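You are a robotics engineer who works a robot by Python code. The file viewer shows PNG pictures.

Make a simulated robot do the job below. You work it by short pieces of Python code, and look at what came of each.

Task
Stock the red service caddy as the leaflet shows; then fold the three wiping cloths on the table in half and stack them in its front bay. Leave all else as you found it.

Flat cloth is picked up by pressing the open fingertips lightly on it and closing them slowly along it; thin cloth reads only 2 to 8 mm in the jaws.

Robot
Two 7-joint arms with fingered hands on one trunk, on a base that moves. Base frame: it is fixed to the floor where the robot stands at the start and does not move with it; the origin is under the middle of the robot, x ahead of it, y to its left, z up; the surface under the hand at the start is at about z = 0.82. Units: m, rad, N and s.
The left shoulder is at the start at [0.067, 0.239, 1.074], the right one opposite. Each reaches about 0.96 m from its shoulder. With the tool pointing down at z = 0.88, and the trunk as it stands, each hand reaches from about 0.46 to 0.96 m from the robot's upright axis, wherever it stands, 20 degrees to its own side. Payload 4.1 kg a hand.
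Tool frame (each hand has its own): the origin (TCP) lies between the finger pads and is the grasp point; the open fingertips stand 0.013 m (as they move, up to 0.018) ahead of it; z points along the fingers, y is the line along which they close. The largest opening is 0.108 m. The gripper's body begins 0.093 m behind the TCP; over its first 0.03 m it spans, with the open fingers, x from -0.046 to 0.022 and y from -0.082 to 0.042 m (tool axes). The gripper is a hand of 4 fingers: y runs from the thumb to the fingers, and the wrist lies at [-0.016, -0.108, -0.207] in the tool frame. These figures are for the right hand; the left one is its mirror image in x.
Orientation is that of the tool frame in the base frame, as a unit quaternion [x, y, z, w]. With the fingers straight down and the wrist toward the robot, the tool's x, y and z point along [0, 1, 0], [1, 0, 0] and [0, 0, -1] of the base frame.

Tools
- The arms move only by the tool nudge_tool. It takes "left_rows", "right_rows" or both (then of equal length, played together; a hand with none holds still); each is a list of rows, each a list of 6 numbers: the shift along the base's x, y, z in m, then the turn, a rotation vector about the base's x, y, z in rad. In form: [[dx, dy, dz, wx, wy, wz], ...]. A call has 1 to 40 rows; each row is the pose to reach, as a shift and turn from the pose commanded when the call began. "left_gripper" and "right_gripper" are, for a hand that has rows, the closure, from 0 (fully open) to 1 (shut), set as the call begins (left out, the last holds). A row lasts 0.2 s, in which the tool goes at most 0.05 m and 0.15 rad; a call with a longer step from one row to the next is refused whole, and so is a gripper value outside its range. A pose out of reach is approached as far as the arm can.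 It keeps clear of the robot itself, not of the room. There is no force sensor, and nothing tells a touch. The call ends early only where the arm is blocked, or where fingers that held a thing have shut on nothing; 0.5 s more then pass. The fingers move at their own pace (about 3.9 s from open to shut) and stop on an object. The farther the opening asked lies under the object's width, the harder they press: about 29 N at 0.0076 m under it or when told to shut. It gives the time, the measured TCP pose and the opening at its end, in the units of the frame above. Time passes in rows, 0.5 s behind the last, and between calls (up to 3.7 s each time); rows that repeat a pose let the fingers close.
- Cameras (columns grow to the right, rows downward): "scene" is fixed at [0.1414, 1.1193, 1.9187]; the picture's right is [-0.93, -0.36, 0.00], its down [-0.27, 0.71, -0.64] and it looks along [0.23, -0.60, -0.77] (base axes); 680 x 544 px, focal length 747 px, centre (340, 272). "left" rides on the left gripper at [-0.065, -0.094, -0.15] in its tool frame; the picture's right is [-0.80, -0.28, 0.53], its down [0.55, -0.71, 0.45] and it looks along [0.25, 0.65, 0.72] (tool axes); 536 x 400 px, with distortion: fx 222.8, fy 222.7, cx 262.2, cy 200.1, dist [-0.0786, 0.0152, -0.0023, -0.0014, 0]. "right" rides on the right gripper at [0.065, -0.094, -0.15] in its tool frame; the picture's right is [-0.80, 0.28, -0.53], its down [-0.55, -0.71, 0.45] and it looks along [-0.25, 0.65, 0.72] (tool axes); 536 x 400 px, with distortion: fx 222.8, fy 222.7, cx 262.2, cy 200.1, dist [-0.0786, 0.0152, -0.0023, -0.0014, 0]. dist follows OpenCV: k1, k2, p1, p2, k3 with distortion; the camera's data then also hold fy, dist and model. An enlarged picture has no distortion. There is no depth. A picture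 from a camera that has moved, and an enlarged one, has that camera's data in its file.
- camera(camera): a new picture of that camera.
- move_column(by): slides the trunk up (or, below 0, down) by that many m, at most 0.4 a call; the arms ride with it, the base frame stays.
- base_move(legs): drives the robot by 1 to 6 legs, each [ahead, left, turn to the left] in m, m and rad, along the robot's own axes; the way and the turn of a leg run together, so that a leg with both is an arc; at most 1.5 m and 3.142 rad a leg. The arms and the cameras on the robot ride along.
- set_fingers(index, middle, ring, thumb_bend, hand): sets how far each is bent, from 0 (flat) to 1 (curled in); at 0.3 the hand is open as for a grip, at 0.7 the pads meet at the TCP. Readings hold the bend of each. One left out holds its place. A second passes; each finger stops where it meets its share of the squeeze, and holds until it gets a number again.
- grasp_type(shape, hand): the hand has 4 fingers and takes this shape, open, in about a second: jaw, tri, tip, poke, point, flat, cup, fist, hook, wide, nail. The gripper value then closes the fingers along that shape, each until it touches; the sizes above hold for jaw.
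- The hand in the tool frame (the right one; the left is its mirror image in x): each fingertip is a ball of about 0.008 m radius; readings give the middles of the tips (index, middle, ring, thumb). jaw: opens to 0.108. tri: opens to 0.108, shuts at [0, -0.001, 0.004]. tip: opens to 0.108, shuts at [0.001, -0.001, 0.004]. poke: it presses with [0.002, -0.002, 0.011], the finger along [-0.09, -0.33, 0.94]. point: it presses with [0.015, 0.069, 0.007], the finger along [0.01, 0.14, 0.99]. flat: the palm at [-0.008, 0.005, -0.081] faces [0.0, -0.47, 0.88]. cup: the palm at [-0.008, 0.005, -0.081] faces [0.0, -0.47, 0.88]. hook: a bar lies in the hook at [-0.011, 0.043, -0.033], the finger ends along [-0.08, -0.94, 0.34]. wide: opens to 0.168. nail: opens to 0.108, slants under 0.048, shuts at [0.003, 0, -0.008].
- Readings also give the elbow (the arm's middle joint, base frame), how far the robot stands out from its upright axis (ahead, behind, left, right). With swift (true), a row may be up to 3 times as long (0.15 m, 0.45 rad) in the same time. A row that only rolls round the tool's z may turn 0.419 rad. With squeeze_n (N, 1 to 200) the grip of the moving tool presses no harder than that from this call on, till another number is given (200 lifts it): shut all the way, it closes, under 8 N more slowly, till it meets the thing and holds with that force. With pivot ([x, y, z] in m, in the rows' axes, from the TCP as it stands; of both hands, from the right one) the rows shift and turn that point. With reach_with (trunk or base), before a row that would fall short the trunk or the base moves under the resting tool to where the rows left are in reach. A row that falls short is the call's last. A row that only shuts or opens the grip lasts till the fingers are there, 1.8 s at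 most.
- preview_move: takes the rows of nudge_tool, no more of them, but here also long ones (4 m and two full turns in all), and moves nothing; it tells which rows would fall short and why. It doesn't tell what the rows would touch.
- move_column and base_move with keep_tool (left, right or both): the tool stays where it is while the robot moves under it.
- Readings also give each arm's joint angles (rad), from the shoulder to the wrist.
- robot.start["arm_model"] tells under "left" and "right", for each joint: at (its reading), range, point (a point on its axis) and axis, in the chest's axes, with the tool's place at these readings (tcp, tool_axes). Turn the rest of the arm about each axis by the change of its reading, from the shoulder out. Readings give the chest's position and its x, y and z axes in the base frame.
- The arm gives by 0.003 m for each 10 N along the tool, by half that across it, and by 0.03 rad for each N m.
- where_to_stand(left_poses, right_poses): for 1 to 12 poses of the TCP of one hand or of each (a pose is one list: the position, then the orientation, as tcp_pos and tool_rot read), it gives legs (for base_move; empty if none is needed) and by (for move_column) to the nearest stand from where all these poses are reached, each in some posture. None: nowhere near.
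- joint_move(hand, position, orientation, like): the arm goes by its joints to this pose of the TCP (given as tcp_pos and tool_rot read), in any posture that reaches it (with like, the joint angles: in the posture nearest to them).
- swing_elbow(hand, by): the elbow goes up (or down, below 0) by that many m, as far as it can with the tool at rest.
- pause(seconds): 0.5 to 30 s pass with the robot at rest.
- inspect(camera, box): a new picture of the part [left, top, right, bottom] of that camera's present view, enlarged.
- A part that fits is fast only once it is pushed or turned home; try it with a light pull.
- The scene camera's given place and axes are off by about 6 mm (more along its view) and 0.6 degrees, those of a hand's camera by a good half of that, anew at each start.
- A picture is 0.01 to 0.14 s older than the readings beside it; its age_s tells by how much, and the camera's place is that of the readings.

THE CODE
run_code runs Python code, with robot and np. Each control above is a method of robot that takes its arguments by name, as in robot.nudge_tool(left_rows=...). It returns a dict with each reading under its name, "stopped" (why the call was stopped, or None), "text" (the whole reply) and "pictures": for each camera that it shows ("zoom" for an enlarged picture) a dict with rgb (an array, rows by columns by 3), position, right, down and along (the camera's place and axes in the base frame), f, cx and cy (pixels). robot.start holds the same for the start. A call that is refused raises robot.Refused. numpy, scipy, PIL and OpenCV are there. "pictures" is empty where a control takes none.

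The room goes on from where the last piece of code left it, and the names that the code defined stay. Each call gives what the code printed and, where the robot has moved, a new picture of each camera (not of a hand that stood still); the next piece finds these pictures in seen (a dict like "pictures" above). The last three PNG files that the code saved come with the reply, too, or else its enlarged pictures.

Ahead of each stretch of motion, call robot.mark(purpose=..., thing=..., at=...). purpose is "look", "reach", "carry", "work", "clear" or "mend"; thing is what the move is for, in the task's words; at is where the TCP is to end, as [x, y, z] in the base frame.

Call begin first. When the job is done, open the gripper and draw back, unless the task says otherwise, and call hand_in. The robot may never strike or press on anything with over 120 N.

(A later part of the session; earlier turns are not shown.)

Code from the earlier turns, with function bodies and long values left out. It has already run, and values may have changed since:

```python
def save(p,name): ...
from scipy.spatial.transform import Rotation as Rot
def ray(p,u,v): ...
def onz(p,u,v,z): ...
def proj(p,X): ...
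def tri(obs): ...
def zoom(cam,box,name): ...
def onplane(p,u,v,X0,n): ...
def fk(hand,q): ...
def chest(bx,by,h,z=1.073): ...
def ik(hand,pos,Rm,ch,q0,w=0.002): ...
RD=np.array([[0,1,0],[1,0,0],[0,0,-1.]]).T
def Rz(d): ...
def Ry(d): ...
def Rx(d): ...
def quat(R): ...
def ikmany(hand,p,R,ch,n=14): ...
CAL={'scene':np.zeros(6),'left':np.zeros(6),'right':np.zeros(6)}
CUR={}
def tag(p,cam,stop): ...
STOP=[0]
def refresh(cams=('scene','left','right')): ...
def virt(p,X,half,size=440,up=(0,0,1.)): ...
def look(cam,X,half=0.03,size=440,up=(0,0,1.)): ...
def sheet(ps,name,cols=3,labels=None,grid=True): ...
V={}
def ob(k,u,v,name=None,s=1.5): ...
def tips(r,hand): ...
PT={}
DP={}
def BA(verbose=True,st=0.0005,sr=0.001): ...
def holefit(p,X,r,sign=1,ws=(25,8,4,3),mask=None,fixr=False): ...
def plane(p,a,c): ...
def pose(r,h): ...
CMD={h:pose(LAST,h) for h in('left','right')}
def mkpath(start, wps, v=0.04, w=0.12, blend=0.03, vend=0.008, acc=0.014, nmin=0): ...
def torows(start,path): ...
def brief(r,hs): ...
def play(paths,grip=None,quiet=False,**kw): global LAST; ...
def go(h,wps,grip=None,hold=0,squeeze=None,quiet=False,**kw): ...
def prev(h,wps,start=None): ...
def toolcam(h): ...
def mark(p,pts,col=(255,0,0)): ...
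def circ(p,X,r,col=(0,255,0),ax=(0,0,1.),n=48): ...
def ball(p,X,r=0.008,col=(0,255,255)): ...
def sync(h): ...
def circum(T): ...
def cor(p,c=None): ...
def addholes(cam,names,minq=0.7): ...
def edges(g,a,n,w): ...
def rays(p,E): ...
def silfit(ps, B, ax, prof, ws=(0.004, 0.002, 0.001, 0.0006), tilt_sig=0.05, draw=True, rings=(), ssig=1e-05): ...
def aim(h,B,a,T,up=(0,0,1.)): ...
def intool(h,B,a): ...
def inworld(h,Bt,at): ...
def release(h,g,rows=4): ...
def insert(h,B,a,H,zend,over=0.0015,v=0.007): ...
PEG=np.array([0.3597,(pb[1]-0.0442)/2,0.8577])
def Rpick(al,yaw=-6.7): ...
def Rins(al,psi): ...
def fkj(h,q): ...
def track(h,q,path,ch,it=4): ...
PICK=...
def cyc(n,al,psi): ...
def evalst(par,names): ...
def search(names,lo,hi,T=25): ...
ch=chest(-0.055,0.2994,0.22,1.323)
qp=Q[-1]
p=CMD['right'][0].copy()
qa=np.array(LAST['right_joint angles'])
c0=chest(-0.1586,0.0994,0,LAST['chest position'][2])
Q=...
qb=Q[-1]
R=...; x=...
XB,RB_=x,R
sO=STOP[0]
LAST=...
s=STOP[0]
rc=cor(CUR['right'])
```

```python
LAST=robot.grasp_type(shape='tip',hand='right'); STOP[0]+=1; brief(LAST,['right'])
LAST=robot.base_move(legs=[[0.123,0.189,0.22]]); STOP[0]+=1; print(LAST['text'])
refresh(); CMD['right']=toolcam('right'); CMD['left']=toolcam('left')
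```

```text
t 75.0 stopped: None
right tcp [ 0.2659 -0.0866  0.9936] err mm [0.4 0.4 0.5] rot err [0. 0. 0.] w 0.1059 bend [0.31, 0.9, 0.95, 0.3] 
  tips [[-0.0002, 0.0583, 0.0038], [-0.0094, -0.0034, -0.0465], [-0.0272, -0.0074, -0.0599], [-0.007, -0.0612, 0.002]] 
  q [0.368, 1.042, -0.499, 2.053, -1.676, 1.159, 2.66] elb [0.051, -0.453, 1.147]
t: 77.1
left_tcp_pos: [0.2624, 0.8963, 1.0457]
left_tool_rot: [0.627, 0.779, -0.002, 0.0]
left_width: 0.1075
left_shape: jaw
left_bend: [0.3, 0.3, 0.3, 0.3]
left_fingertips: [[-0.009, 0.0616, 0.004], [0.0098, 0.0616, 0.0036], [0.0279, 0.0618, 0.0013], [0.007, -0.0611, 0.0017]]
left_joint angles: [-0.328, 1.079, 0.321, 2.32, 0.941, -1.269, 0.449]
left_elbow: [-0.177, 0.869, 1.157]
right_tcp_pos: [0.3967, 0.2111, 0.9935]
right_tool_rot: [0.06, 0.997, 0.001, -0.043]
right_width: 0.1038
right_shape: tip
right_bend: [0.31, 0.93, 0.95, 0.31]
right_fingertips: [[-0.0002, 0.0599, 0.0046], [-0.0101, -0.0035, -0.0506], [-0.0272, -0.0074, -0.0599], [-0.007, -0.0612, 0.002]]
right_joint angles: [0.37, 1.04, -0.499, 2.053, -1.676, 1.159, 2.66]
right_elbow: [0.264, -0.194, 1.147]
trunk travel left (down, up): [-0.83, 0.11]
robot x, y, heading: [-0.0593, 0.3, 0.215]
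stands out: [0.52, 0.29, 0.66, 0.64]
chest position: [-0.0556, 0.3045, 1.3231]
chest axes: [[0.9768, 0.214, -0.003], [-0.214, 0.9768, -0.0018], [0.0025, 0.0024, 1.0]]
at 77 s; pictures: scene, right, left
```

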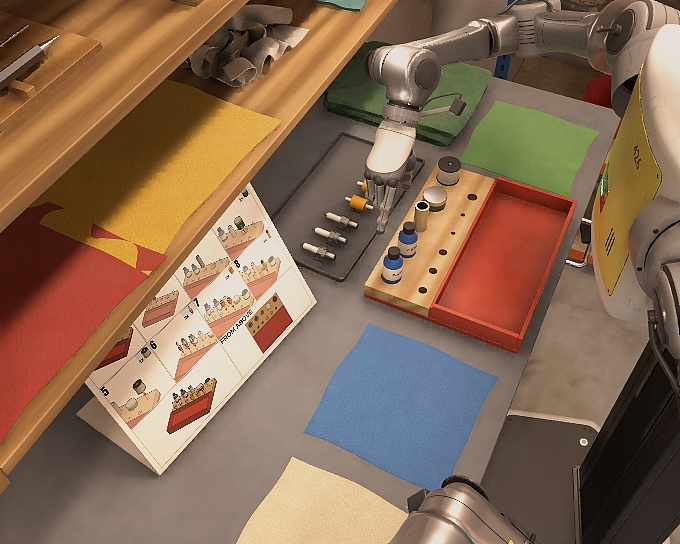

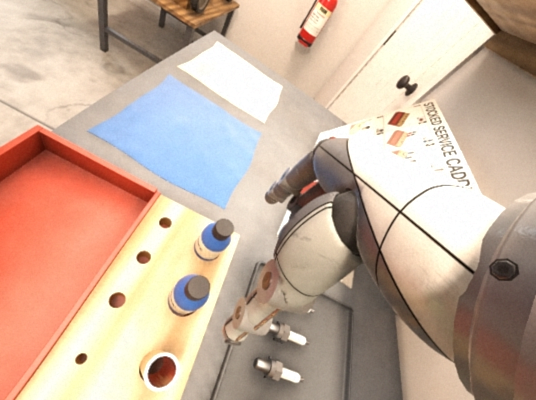

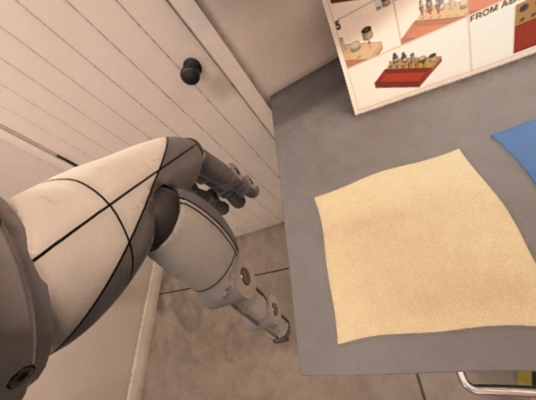

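```python
s=STOP[0]; sR=s
addholes('right',['hf1','hp3','hp2','hp1']); BA(False); print(CAL['right']*1000,DP[(s,'right')]*1000)
V[(s,'left','full')]=CUR['left']; V[(s,'scene','full')]=CUR['scene']; V[(s,'right','full')]=CUR['right']
V[(s,'left','beige')]=look('left',[0.29,0.77,0.822],0.2,700); V[(s,'scene','blue')]=look('scene',[0.29,0.48,0.822],0.2,700)
o1,n1=plane(cor(V[(sO,'right','full')]),(35,130),(82,0)); o2,n2=plane(cor(CUR['scene']),(316,301),(250,183))
for z in(0.822,0.9,1.0,1.08): print('leaflet edge',np.linalg.solve(np.array([n1,n2,[0,0,1]]),[n1@o1,n2@o2,z]))
for n in('p1','p2','p3'): print(n,PT[n+'b'],PT[n+'t'],np.degrees(np.arctan2(*(PT[n+'t']-PT[n+'b'])[[1,0]])))
def hexc(n):
    a=PT[n+'t']-PT[n+'b']; a[2]=0; a/=np.linalg.norm(a); c=(PT[n+'t']+PT[n+'b'])/2; return c+a*(0.0319-0.03925),a
c,ax=hexc('p1'); Rp=Rpick(37); PIN=np.array([0.0005,-0.0005,0.004]); tgt=np.r_[c[:2],0.838]-Rp@PIN; print(c,tgt)
wps=[((0.45,0.217,0.958),Rpick(6)),(tgt+[0,0,0.05],Rp),(tgt+[0,0,0.025],Rp)]
path=mkpath(CMD['right'],wps)
def sim(h,path):
    ch=(np.array(LAST['chest position']),np.array(LAST['chest axes']).T)
    Q,E,PP=track(h,LAST[h+'_joint angles'],path,ch)
    for i in range(0,len(path),max(1,len(path)//8)): print('  ',path[i][0].round(3),'wr',PP[i,5].round(2),'el',PP[i,3].round(2),Q[i].round(2),E[i].round(3))
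    print('  end',PP[-1,5].round(2),PP[-1,3].round(2),Q[-1].round(2),E.max().round(4))
sim('right',path); prev('right',wps+[(tgt,Rp)])
```

```text
right hf1 [-0.8 -1.3  0. ] 9.4 1.0 used
right hp3 [-0.8 -1.3  0. ] 16.4 1.0 used
right hp2 [-0.8 -1.2  0. ] 16.3 1.0 used
right hp1 [-0.8 -1.2  0. ] 16.3 1.0 used
rms 0.44 bad []
[ 2.2373 -0.9566  5.3133 -3.7484  8.0826 -1.4282] [ 0.1654 -0.1154  0.305   0.1574  0.3788  0.082 ]
leaflet edge [0.5002 0.3356 0.822 ]
leaflet edge [0.5382 0.3308 0.9   ]
leaflet edge [0.5868 0.3247 1.    ]
leaflet edge [0.6257 0.3198 1.08  ]
p1 [0.5041 0.2321 0.8359] [0.5822 0.223  0.8352] -6.695052802554936
p2 [0.4991 0.1845 0.8354] [0.5766 0.1753 0.8353] -6.824679075057619
p3 [0.4938 0.1369 0.8351] [0.5712 0.1277 0.8354] -6.808719153769969
[0.5358 0.2284 0.8355] [0.5387 0.2286 0.8409]
   [0.408 0.212 0.986] wr [0.43 0.1  1.19] el [ 0.27 -0.19  1.14] [ 0.39  1.02 -0.51  1.99 -1.67  1.16  2.62] 0.0
   [0.431 0.215 0.97 ] wr [0.45 0.1  1.17] el [ 0.28 -0.17  1.13] [ 0.41  0.98 -0.53  1.9  -1.66  1.16  2.56] 0.0
   [0.457 0.218 0.952] wr [0.49 0.1  1.15] el [ 0.29 -0.16  1.12] [ 0.45  0.93 -0.56  1.75 -1.61  1.19  2.47] 0.0
   [0.477 0.221 0.937] wr [0.54 0.1  1.13] el [ 0.3  -0.13  1.11] [ 0.5   0.87 -0.59  1.57 -1.52  1.25  2.39] 0.0
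   [0.497 0.223 0.923] wr [0.58 0.1  1.11] el [ 0.32 -0.11  1.11] [ 0.55  0.8  -0.61  1.38 -1.45  1.33  2.32] 0.0
   [0.516 0.226 0.908] wr [0.62 0.1  1.08] el [ 0.34 -0.08  1.1 ] [ 0.61  0.73 -0.64  1.16 -1.38  1.41  2.25] 0.0
   [0.534 0.228 0.894] wr [0.65 0.1  1.05] el [ 0.36 -0.04  1.11] [ 0.69  0.65 -0.67  0.91 -1.33  1.5   2.17] 0.0
   [0.539 0.229 0.877] wr [0.66 0.11 1.03] el [ 0.36 -0.02  1.1 ] [ 0.71  0.61 -0.68  0.79 -1.33  1.52  2.1 ] 0.0
   [0.539 0.229 0.866] wr [0.66 0.11 1.02] el [ 0.36 -0.02  1.1 ] [ 0.71  0.59 -0.69  0.76 -1.33  1.52  2.08] 0.0
  end [0.66 0.11 1.02] [ 0.36 -0.02  1.1 ] [ 0.71  0.59 -0.69  0.76 -1.33  1.52  2.08] 0.0
4 every row is in reach
right fingertips at the last pose, as now bent (base frame): [[0.543, 0.288, 0.838], [0.577, 0.22, 0.876], [0.595, 0.214, 0.873], [0.536, 0.167, 0.835]]
at 77 s; pictures: scene, 342_zoom.png, 343_zoom.png, 344_zoom.png
```

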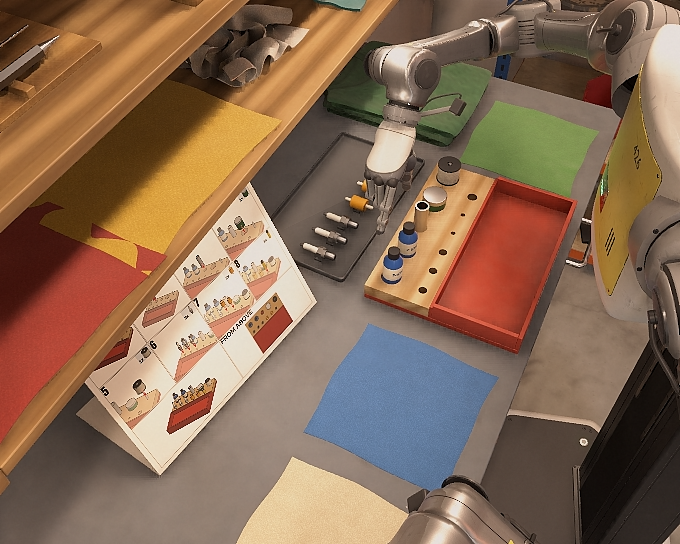

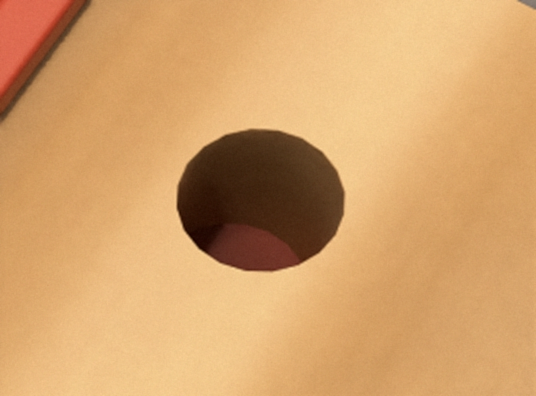

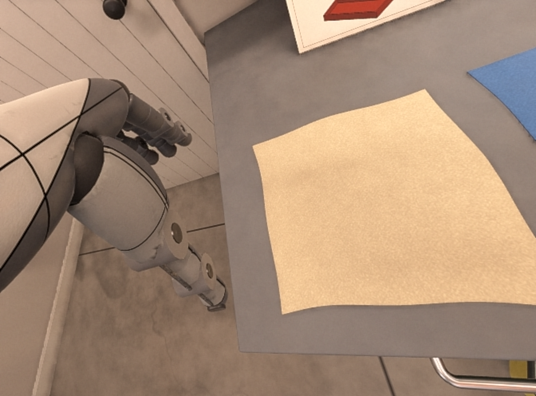

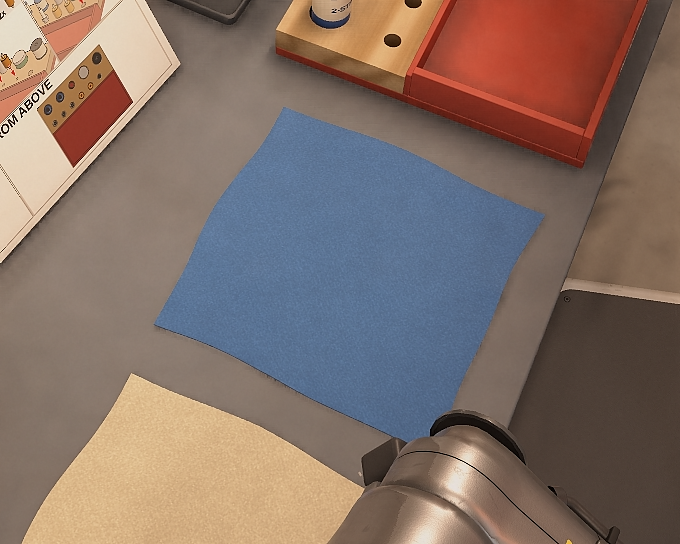

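```python
play({'right':mkpath(CMD['right'],wps+[],blend=0.02,nmin=13)},{'right':0.71})
sync('right'); s=STOP[0]; sS=s
ps=[look(cm,c+[0,0,0.012],0.055,500) for cm in('scene','right')]
for q in ps:
    for T in tips(LAST,'right')[[0,3]]: ball(q,T)
    mark(q,[c,PT['p1b'],PT['p1t']])
V[(s,'right','p1')]=ps[1]
V[(s,'right','p2')]=look('right',(PT['p2b']+PT['p2t'])/2,0.0525,500)
sheet(ps+[V[(s,'right','p2')]],'a.png',3)
```

```text
t 80.2 stopped: None
right tcp [0.5389 0.2285 0.8652] err mm [ 0.2 -0.1 -0.7] rot err [ 0. -2. -1.] w 0.0314 bend [0.58, 0.93, 0.95, 0.58] 
  tips [[-0.0002, 0.0235, 0.0044], [-0.0084, -0.0047, -0.0501], [-0.0272, -0.0074, -0.0599], [-0.0007, -0.0238, 0.0032]] 
  q [0.7, 0.6, -0.688, 0.78, -1.326, 1.511, 2.084] elb [0.362, -0.023, 1.1]
at 80 s; pictures: scene, right, a.png
```

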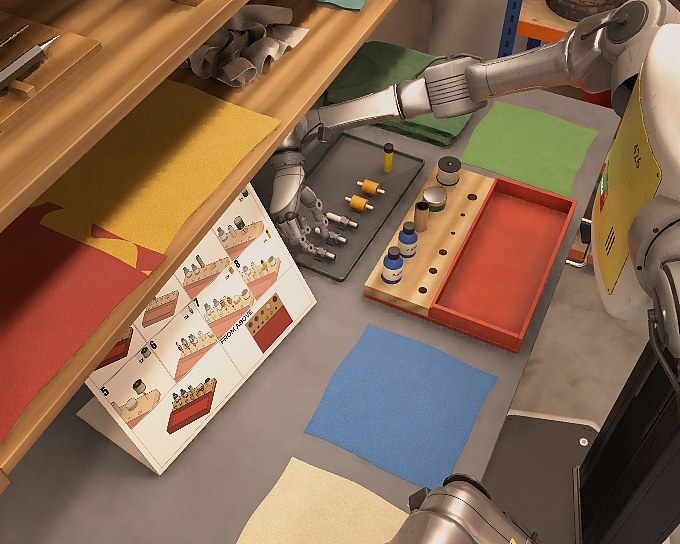

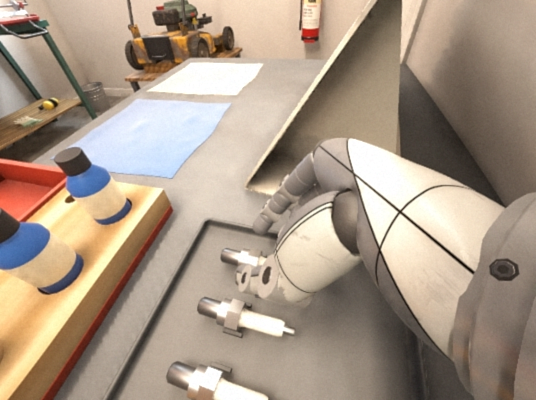

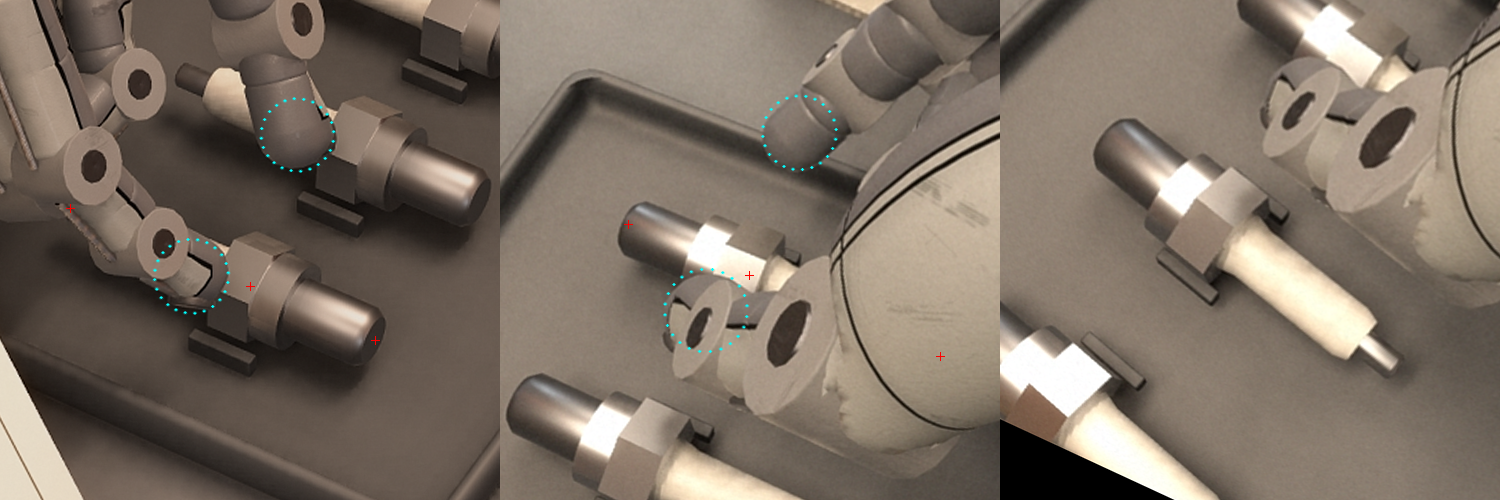

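```python
ob((sS,'right','p2'),396,367,'p2t',2.5)
PIN=np.array([-0.0002,0.0,0.0038]); tgt=np.r_[c[:2],0.8368]-Rp@PIN
go('right',[(tgt,Rp)],v=0.012); sync('right'); print('tips',tips(LAST,'right')[[0,3]])
go('right',[(tgt,Rp)],grip=1.0,squeeze=20,hold=1); refresh(); print('tips',tips(LAST,'right')[[0,3]])
ps=[look(cm,c+[0.007,0,0.003],0.055,550) for cm in('scene','right')]
for q in ps: mark(q,[c,PT['p1b'],PT['p1t']])
sheet(ps,'a.png',2)
```

```text
t 81.2 stopped: None
right tcp [0.5383 0.2289 0.8399] err mm [ 0.3  0.7 -0.1] rot err [-0. -2. -3.] w 0.0314 bend [0.58, 0.93, 0.95, 0.58] 
  tips [[-0.0002, 0.0235, 0.0044], [-0.0084, -0.0047, -0.0501], [-0.0272, -0.0074, -0.0599], [-0.0007, -0.0238, 0.0032]] 
  q [0.703, 0.564, -0.702, 0.691, -1.328, 1.499, 2.016] elb [0.362, -0.01, 1.094]
tips [[0.5387 0.2525 0.8363]
 [0.5341 0.2054 0.8369]]
t 82.0 stopped: None
right tcp [0.5385 0.2301 0.8394] err mm [ 0.5  1.9 -0.6] rot err [-1.  0.  7.] w 0.0174 bend [0.62, 0.93, 0.95, 0.61] 
  tips [[0.0, 0.0171, 0.0044], [-0.0084, -0.0047, -0.0501], [-0.0272, -0.0074, -0.0599], [-0.0019, -0.0215, 0.0029]] 
  q [0.71, 0.559, -0.707, 0.679, -1.33, 1.504, 2.007] elb [0.364, -0.007, 1.094]
tips [[0.5377 0.2474 0.8359]
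 [0.5359 0.2088 0.836 ]]
at 82 s; pictures: scene, right, a.png
```

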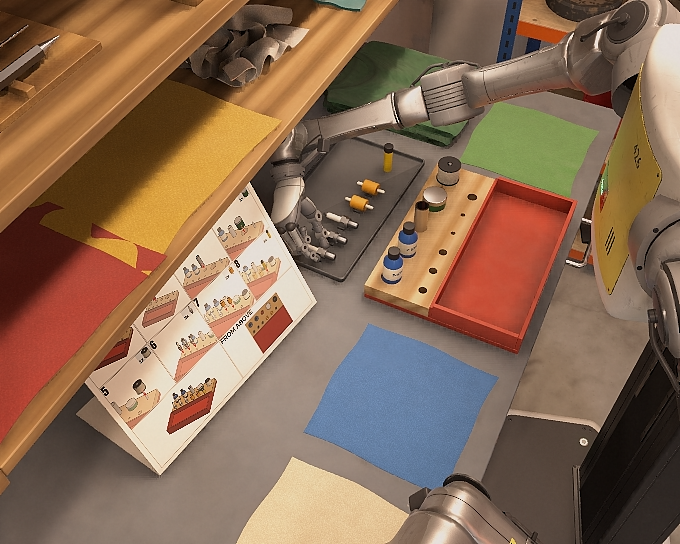

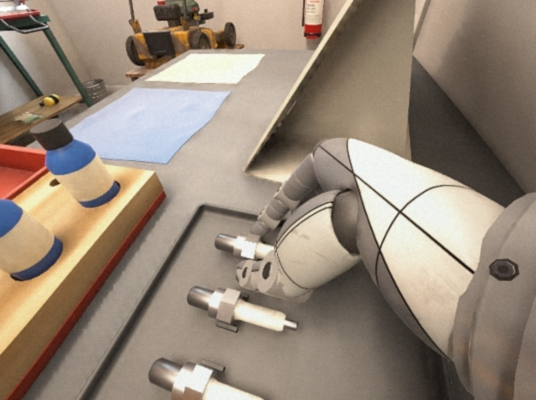

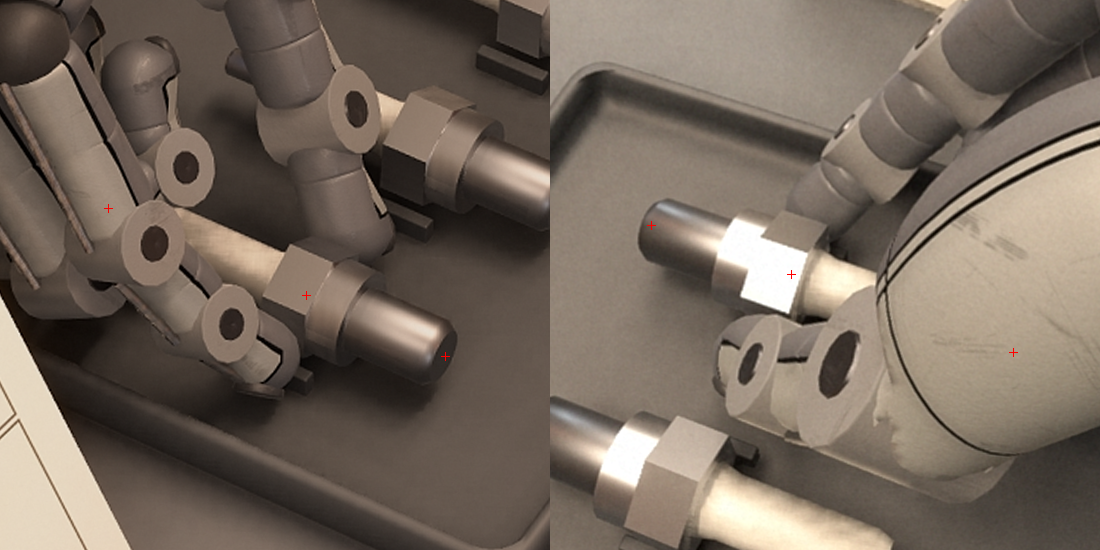

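```python
r=robot.preview_move(right_rows=[[0,0,0,0,0,0]]); print(r['text']); print(CMD['right'][0],toolcam('right')[0])
ps=[look(cm,c+[0.0,0,0.003],0.035,600) for cm in('scene','right')]
for q in ps:
    for T in tips(LAST,'right')[[0,3]]: ball(q,T)
sheet(ps,'a.png',2)
```

```text
every row is in reach
right fingertips at the last pose, as now bent (base frame): [[0.537, 0.247, 0.836], [0.575, 0.221, 0.875], [0.595, 0.215, 0.871], [0.535, 0.209, 0.837]]
[0.538  0.2282 0.84  ] [0.5379 0.2289 0.84  ]
at 82 s; pictures: scene, a.png
```

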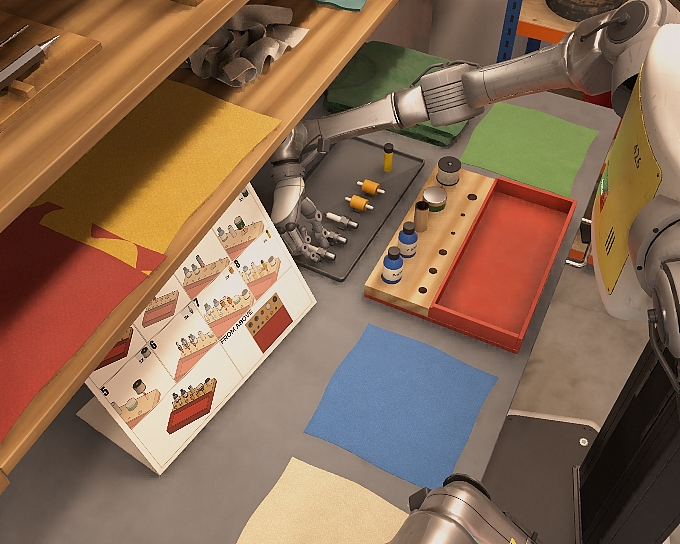

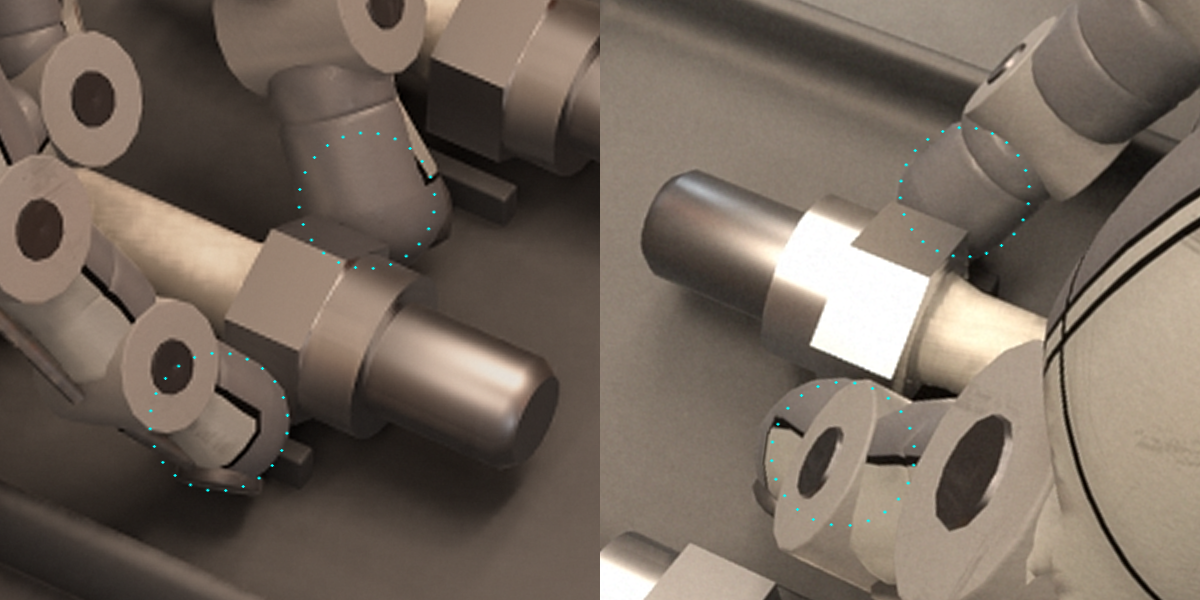

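```python
B0=PT['p1b'].copy(); a0=PT['p1t']-PT['p1b']; a0/=np.linalg.norm(a0); Bt,at=intool('right',B0,a0); print(Bt,at)
H=PT['hp1']
robot.mark(purpose='carry',thing='first spark plug',at=[float(H[0]),float(H[1]),0.873])
go('right',[(tgt+[0,0,0.035],Rp)],v=0.015); refresh()
PLUG=[(0.003,0.018,0.007),(0.0205,0.0255,0.0098),(0.042,0.067,0.0058),(0.071,0.077,0.0029)]
B,a=inworld('right',Bt,at); print('pred',B,a)
ps=[look(cm,B+a*0.039,0.05,550) for cm in('scene','right')]
for q in ps: circ(q,B,0.005,ax=a,n=16); circ(q,B+a*0.0195,0.0098,ax=a,n=24); circ(q,B+a*0.0785,0.0029,ax=a,n=12)
sheet(ps,'a.png',2)
```

```text
[ 0.0246 -0.0006  0.0238] [-0.8034 -0.0053 -0.5954]
t 83.1 stopped: None
right tcp [0.5387 0.229  0.8743] err mm [ 0.7  0.8 -0.7] rot err [-1. -2.  7.] w 0.019 bend [0.65, 1.0, 1.0, 0.61] 
  tips [[0.004, 0.0151, 0.003], [-0.0083, -0.0038, -0.0622], [-0.027, -0.0056, -0.0703], [-0.0008, -0.0186, 0.0031]] 
  q [0.707, 0.613, -0.695, 0.806, -1.318, 1.517, 2.103] elb [0.364, -0.026, 1.103]
pred [0.5044 0.2311 0.8706] [ 0.9931 -0.1166 -0.008 ]
at 83 s; pictures: scene, right, a.png
```

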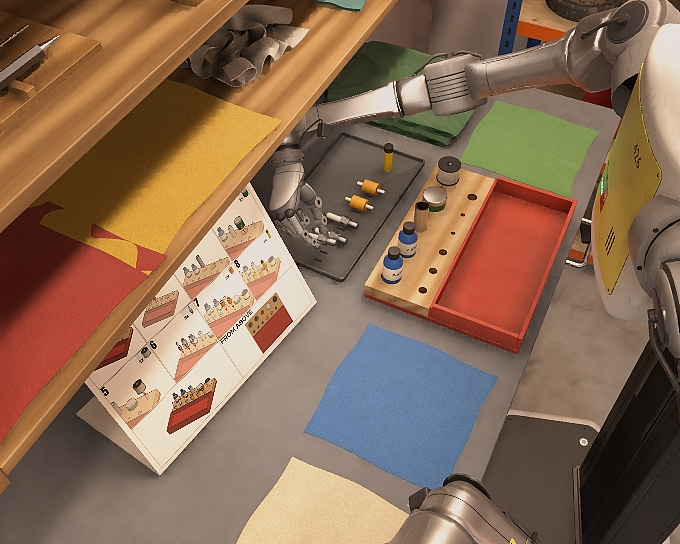

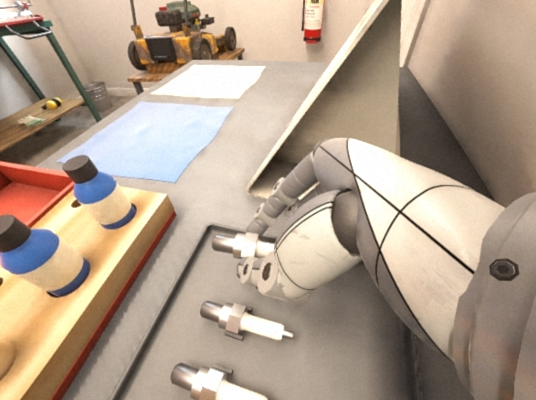

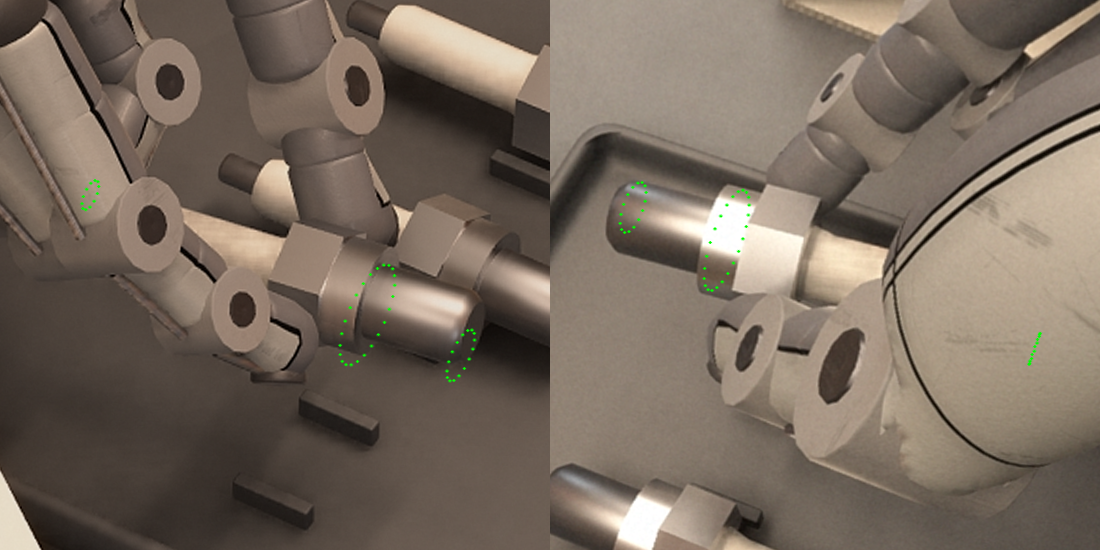

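```python
Bn,res=tri([(cor(ps[0]),468,330),(cor(ps[1]),68,213)]); print(Bn,res)
Tm=tips(LAST,'right')[[0,3]].mean(0); an=(Tm-Bn)/np.linalg.norm(Tm-Bn); print(an,np.linalg.norm(Tm-Bn))
PR=[(0.0,0.005,'near'),(0.0195,0.0098,'near'),(0.0265,0.0098,'near')]
B,a,pp=silfit(ps,Bn,an,[(0.003,0.017,0.007),(0.0205,0.0255,0.0098),(0.042,0.055,0.0058)],ws=(0.002,0.001,0.0006),tilt_sig=0.1)
for q in pp: circ(q,B,0.005,(0,255,255),ax=a,n=16); circ(q,B+a*0.0195,0.0098,(0,255,255),ax=a,n=24); circ(q,B+a*0.0785,0.0029,(0,255,255),ax=a,n=12)
sheet(pp,'a.png',2); print(intool('right',B,a))
```

```text
[0.504  0.2275 0.8739] [0.0005, 0.0005]
[ 0.9994  0.0045 -0.0334] 0.031464668951271015
fit B [0.504  0.2273 0.8735] axis [ 0.9997 -0.0037 -0.026 ] dr mm -0.02 [('scene', 57, 85), ('right', 56, 85)]
(array([ 0.0263, -0.0045,  0.0215]), array([-0.8092,  0.1077, -0.5775]))
at 83 s; pictures: a.png
```

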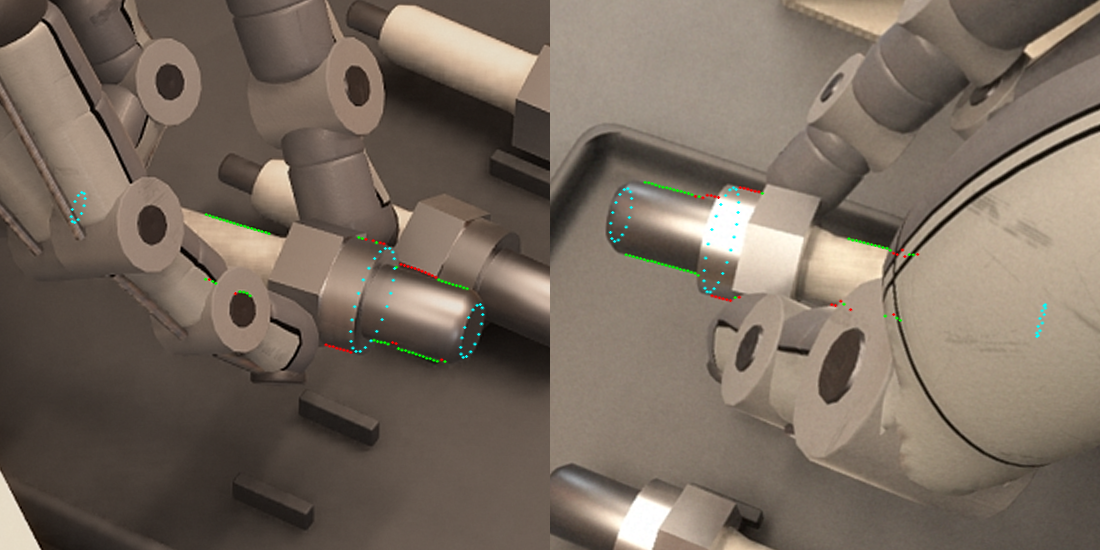

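```python
def handpts(h,p,R,T=None):
    T=np.array(LAST[h+'_fingertips'] if T is None else T,float); m=np.array([1 if h=='right' else -1,1,1]); T=T*m
    S=[(T[3],.0085),(T[3]+[0,-.009,-.021],.011),(T[3]+[-.002,-.016,-.047],.013),([-.005,-.035,-.08],.022),([-.013,0,-.11],.04),([-.014,-.04,-.135],.04),([.068,-.102,-.159],.022)]
    for i in range(3):
        if T[i][2]>-0.02: S+=[(T[i],.008),(T[i]+[0,.01,-.017],.01),(T[i]+[0,.022,-.04],.011)]
        else: S+=[(T[i],.008),([T[i][0],.012,-.047],.01),([T[i][0],.036,-.05],.011)]
        S+=[([T[i][0]*1.3,.03,-.088],.013)]
    for t in(-0.03,0.0,0.03): S+=[(np.array([-.016,-.108,-.207])+t*np.array([0,.605,.796]),.06)]
    C=np.array([np.array(s[0])*m for s in S]); return p+C@R.T,np.array([s[1] for s in S])
CYL={n:(PT[k][:2],r,zt) for n,k,r,zt in [('b1','hb1',.018,.931),('b2','hb2',.018,.931),('tube','htube',.0135,.919),('tin','htin',.0245,.883)]}
CYL['spool']=(PEG[:2]+[0,-0.0017],.0235,.898); CYL['yel']=(PT['yel'][:2],.01,.892)
def clear(h,path,extra=None,T=None,show=4):
    best={}
    for k,(p,R) in enumerate(path):
        C,r=handpts(h,p,R,T)
        if extra is not None: C=np.vstack([C,p+np.array([e[0] for e in extra])@R.T]); r=np.r_[r,[e[1] for e in extra]]
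        D={}
        for n,(c,rr,zt) in CYL.items(): D[n]=np.hypot(np.maximum(0,np.linalg.norm(C[:,:2]-c,axis=1)-rr),np.maximum(0,C[:,2]-zt))-r
        D['shelf']=np.hypot(np.maximum(0,0.47+0.07*C[:,1]-C[:,0]),np.maximum(0,1.26-C[:,2]))-r
        xl=C[:,0]-0.0745*(C[:,1]-0.1); D['caddy']=np.linalg.norm(np.c_[np.maximum(0,np.maximum(0.1-xl,xl-0.406)),np.maximum(0,np.maximum(-0.09-C[:,1],C[:,1]-0.315)),np.maximum(0,C[:,2]-0.858)],axis=1)-r
        D['leaflet']=np.linalg.norm(np.c_[np.maximum(0,0.5+0.486*(C[:,2]-0.822)+0.2*np.maximum(0,C[:,1]-0.335)-C[:,0])*0.9,np.maximum(0,0.32-C[:,1]),np.maximum(0,C[:,2]-1.1)],axis=1)-r
        D['table']=C[:,2]-0.821-r
        for n,d in D.items():
            if n not in best or d.min()<best[n][0]: best[n]=(round(float(d.min()),3),k,int(d.argmin()))
    print(' clearance',sorted(best.items(),key=lambda t:t[1][0])[:show+2])
def upright(R,at):
    a=R@at; c=np.cross(a,[0,0,1.]); s=np.linalg.norm(c); return Rot.from_rotvec(c/s*np.arctan2(s,a[2])).as_matrix()@R
def Rb(beta,yaw): return Rz(yaw)@Ry(beta)@Rz(90)@RD
def carrywps(p0,H,Bt,at,psi=40,hov=0.006,ztop=0.985):
    Ri=upright(Rins(37,psi),at); pe=H+[0,0,hov]-Ri@Bt; y0,y1=p0[1],pe[1]; dx=H[0]-0.317
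    return [(np.r_[p0[0]-0.008,y0,0.90],Rpick(33)),(np.r_[0.475+dx,y0+0.25*(y1-y0),0.935],Rb(0,2)),(np.r_[0.425+dx,y0+0.5*(y1-y0),ztop],Rb(-28,18)),(np.r_[pe[:2]+[0.002,0],ztop],Ri),(pe,Ri,0.025)]
Bt,at=intool('right',B,a); H=PT['hp1']
wps=carrywps(CMD['right'][0],H,Bt,at); path=mkpath(CMD['right'],wps,blend=0.03)
clear('right',path,[(Bt+at*0.005,0.007),(Bt+at*0.075,0.004)]); sim('right',path); prev('right',wps); print(len(path))
```

```text
clearance [('caddy', (0.003, 20, 22)), ('b1', (0.018, 13, 22)), ('shelf', (0.024, 7, 19)), ('b2', (0.039, 19, 2)), ('table', (0.04, 20, 22)), ('leaflet', (0.046, 3, 17))]
   [0.534 0.228 0.889] wr [0.65 0.11 1.05] el [ 0.36 -0.04  1.1 ] [ 0.68  0.65 -0.68  0.91 -1.33  1.49  2.16] 0.0
   [0.515 0.231 0.91 ] wr [0.61 0.11 1.09] el [ 0.34 -0.08  1.11] [ 0.61  0.75 -0.66  1.23 -1.41  1.36  2.23] 0.0
   [0.494 0.234 0.923] wr [0.55 0.12 1.12] el [ 0.32 -0.12  1.11] [ 0.55  0.83 -0.65  1.51 -1.53  1.23  2.26] 0.0
   [0.472 0.237 0.938] wr [0.49 0.13 1.15] el [ 0.3  -0.15  1.12] [ 0.49  0.91 -0.63  1.75 -1.68  1.12  2.29] 0.0
   [0.451 0.241 0.959] wr [0.44 0.13 1.16] el [ 0.29 -0.17  1.13] [ 0.44  0.96 -0.61  1.93 -1.76  1.03  2.23] 0.0
   [0.43  0.244 0.98 ] wr [0.39 0.12 1.17] el [ 0.27 -0.19  1.14] [ 0.38  1.02 -0.58  2.1  -1.85  0.94  2.15] 0.0
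   [0.393 0.25  0.985] wr [0.34 0.1  1.16] el [ 0.23 -0.21  1.14] [ 0.24  1.06 -0.57  2.2  -1.85  0.76  1.93] 0.0
   [0.35  0.257 0.985] wr [0.3  0.08 1.13] el [ 0.18 -0.23  1.14] [ 0.09  1.1  -0.62  2.25 -1.72  0.54  1.54] 0.0
   [0.32  0.262 0.974] wr [0.28 0.07 1.1 ] el [ 0.14 -0.24  1.12] [-0.05  1.07 -0.67  2.23 -1.46  0.44  1.  ] 0.0
   [0.316 0.262 0.93 ] wr [0.27 0.07 1.05] el [ 0.12 -0.22  1.1 ] [-0.11  0.99 -0.69  2.13 -1.4   0.45  0.81] 0.0
   [0.315 0.262 0.897] wr [0.27 0.07 1.02] el [ 0.1  -0.21  1.08] [-0.15  0.92 -0.69  2.04 -1.35  0.48  0.67] 0.0
  end [0.27 0.07 1.02] [ 0.1  -0.21  1.08] [-0.15  0.92 -0.69  2.04 -1.35  0.48  0.67] 0.0
11 every row is in reach
right fingertips at the last pose, as now bent (base frame): [[0.306, 0.276, 0.893], [0.286, 0.228, 0.94], [0.292, 0.228, 0.959], [0.329, 0.252, 0.894]]
21
at 83 s; pictures: scene
```

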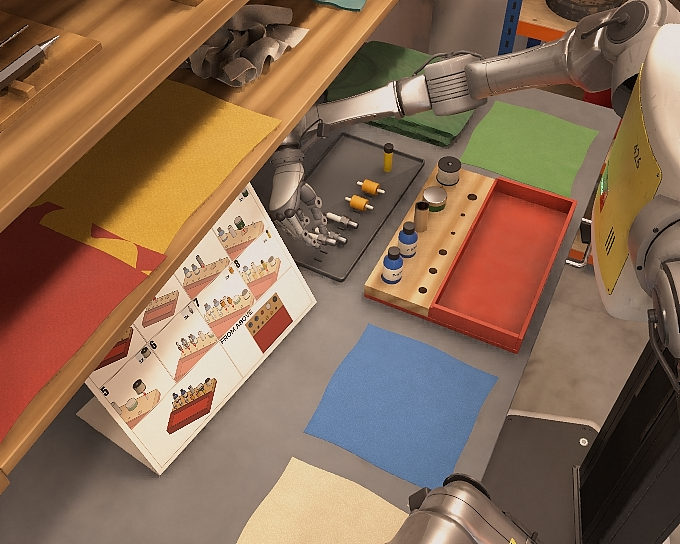

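```python
play({'right':path}); sync('right'); s=STOP[0]
clear('right',[(CMD['right'][0]-[0,0,0.0255],CMD['right'][1])])
B,a=inworld('right',Bt,at); print('pred',(B-H)*1000,a)
ps=[look(cm,H+[0,0,0.035],0.05,600) for cm in('scene','right')]
PL=[(0.003,0.017,0.007),(0.0205,0.0255,0.0098),(0.042,0.067,0.0058),(0.071,0.077,0.0029)]
def drawplug(pp,B,a,H=None):
    for q in pp:
        circ(q,B,0.005,(255,0,255),ax=a,n=16); circ(q,B+a*0.0195,0.0098,(255,0,255),ax=a,n=24); circ(q,B+a*0.0785,0.0029,(255,0,255),ax=a,n=12)
        if H is not None: circ(q,H,0.00815,(0,255,255),n=24)
B,a,pp=silfit(ps,B,a,PL,ws=(0.003,0.0015,0.001,0.0006),tilt_sig=0.05); print((B-H)*1000)
drawplug(pp,B,a,H); sheet(pp,'a.png',2)
```

```text
t 87.8 stopped: None
right tcp [0.315  0.2637 0.897 ] err mm [-0.2  1.2 -0.2] rot err [-4. -4.  2.] w 0.0176 bend [0.63, 1.0, 1.0, 0.62] 
  tips [[0.0032, 0.0164, 0.0054], [-0.0086, -0.0027, -0.0637], [-0.027, -0.0036, -0.0706], [0.0002, -0.0176, 0.0021]] 
  q [-0.169, 0.897, -0.653, 2.039, -1.381, 0.515, 0.682] elb [0.088, -0.205, 1.071]
 clearance [('caddy', (0.001, 0, 7)), ('b1', (0.028, 0, 0)), ('table', (0.038, 0, 7)), ('b2', (0.041, 0, 2)), ('tube', (0.045, 0, 21)), ('tin', (0.068, 0, 21))]
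pred [-0.1202 -0.2934  5.0703] [-0.0028  0.0014  1.    ]
fit B [0.3165 0.2647 0.8621] axis [ 0.0047 -0.0168  0.9998] dr mm 0.22 [('scene', 88, 130), ('right', 57, 95)]
[-0.8573  1.4054  5.0658]
at 88 s; pictures: scene, right, a.png
```

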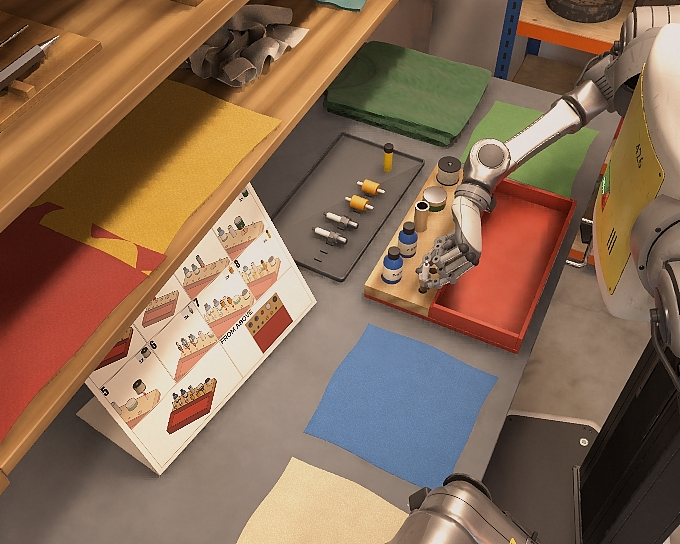

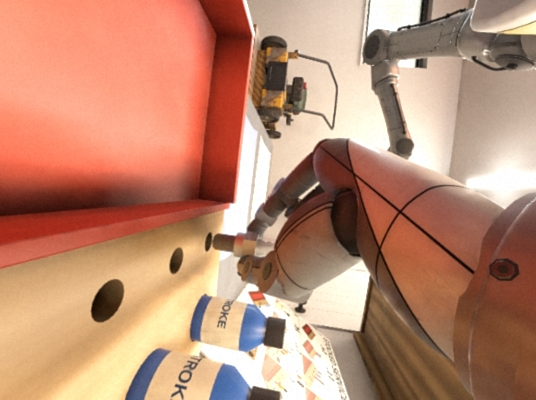

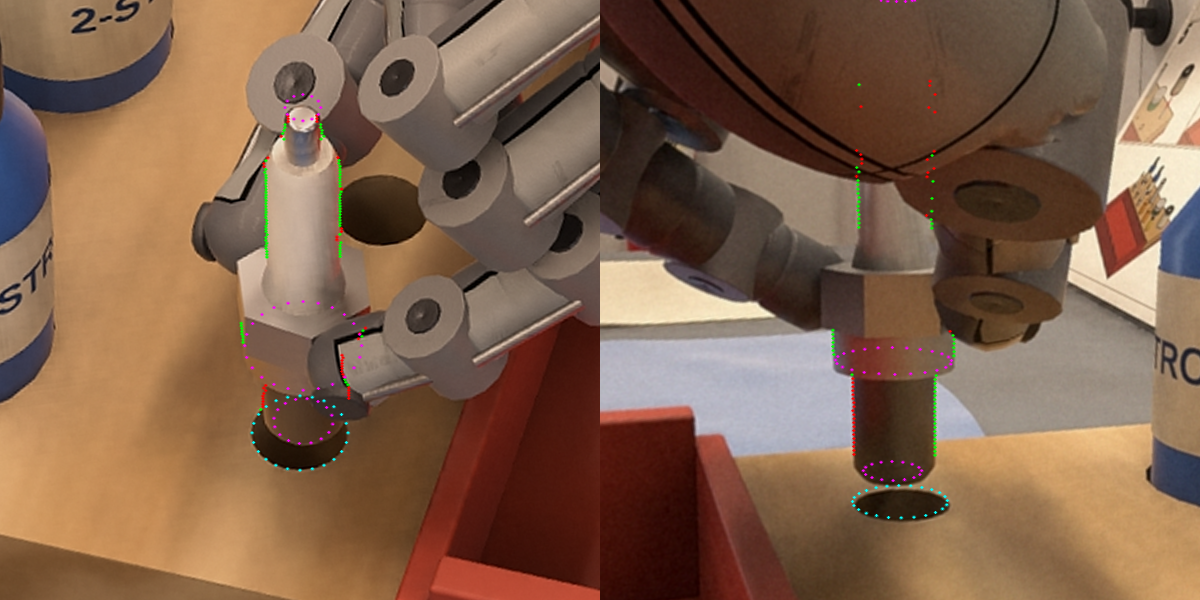

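```python
addholes('right',['hp1','hp2','hp3'],minq=0.5); BA(False); H=PT['hp1']; print(DP.get((s,'right'),0)*1000,H)
pa=[look(cm,H+[0,0,0.008],0.018,500) for cm in('scene','right')]+[look('scene',B+a*0.07,0.018,500)]
sheet(pa,'a.png',3)
for q in pa[:2]: print(q['cam'],proj(cor(q),H),q['along'])
```

```text
right hp1 [-0.2 -1.6  0. ] 16.2 1.0 used
right hp2 [ 0.1 -1.1  0. ] 16.2 1.0 used
right hp3 [ 0.2 -0.9  0. ] 16.3 1.0 used
rms 0.44 bad []
[ 0.1039 -0.2003  0.2475 -0.1087  0.1617  0.0656] [0.3175 0.263  0.8569]
scene [249.5    319.8287] [ 0.1278 -0.6228 -0.7719]
right [249.5    354.1658] [ 0.3281  0.8956 -0.3004]
at 88 s; pictures: a.png
```

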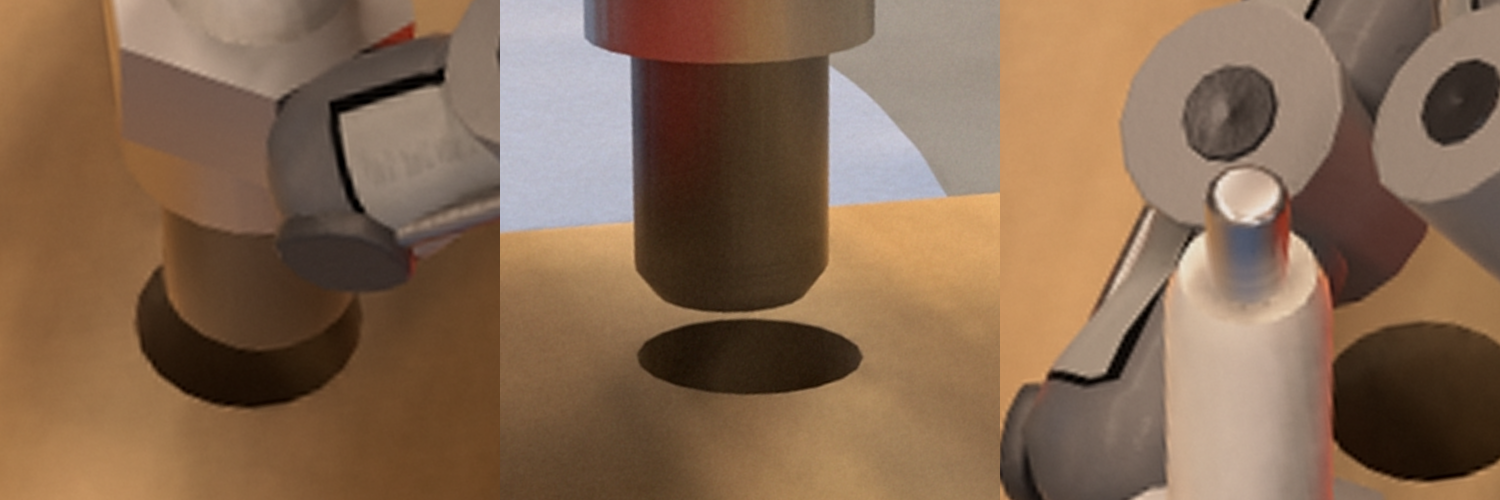

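```python
def onsphere(p,u,v,C,L,near):
    o,d=ray(cor(p),u,v); b=d@(C-o); h=np.sqrt(max(0,L*L-np.sum((C-o)**2)+b*b)); c=[o+d*(b-h),o+d*(b+h)]
    return min(c,key=lambda x:np.linalg.norm(x-near))
B=H+np.array([-1.03,1.2,4.75])*1e-3; T=onsphere(pa[2],248,193,B,0.0782,B+[0,0,0.0782]); a=(T-B)/0.0782; print(a)
a=np.array([a[0],a[1]*0.5,a[2]]); a/=np.linalg.norm(a)
B,a=insert('right',B,a,H,H[2]-0.0190,v=0.005)
ps=[look(cm,H+[0,0,0.02],0.045,550) for cm in('scene','right')]; drawplug(ps,B,a,H); sheet(ps,'a.png',2)
```

```text
[0.003  0.0086 1.    ]
at rim [-0.3613 -0.3531  0.2606] [0.0038 0.0045 1.    ]
t 90.2 stopped: None
right tcp [0.3167 0.2622 0.8731] err mm [0.4 1.  0.8] rot err [-6. -0. -2.] w 0.0186 bend [0.63, 1.0, 1.0, 0.61] 
  tips [[0.0, 0.0154, 0.0034], [-0.0086, -0.0027, -0.0637], [-0.027, -0.0036, -0.0706], [0.0007, -0.017, 0.0022]] 
  q [-0.188, 0.853, -0.651, 1.972, -1.342, 0.536, 0.588] elb [0.078, -0.196, 1.059]
predicted [  0.523   -0.2114 -19.2307] [0.0031 0.0058 1.    ]
at 90 s; pictures: scene, right, a.png
```

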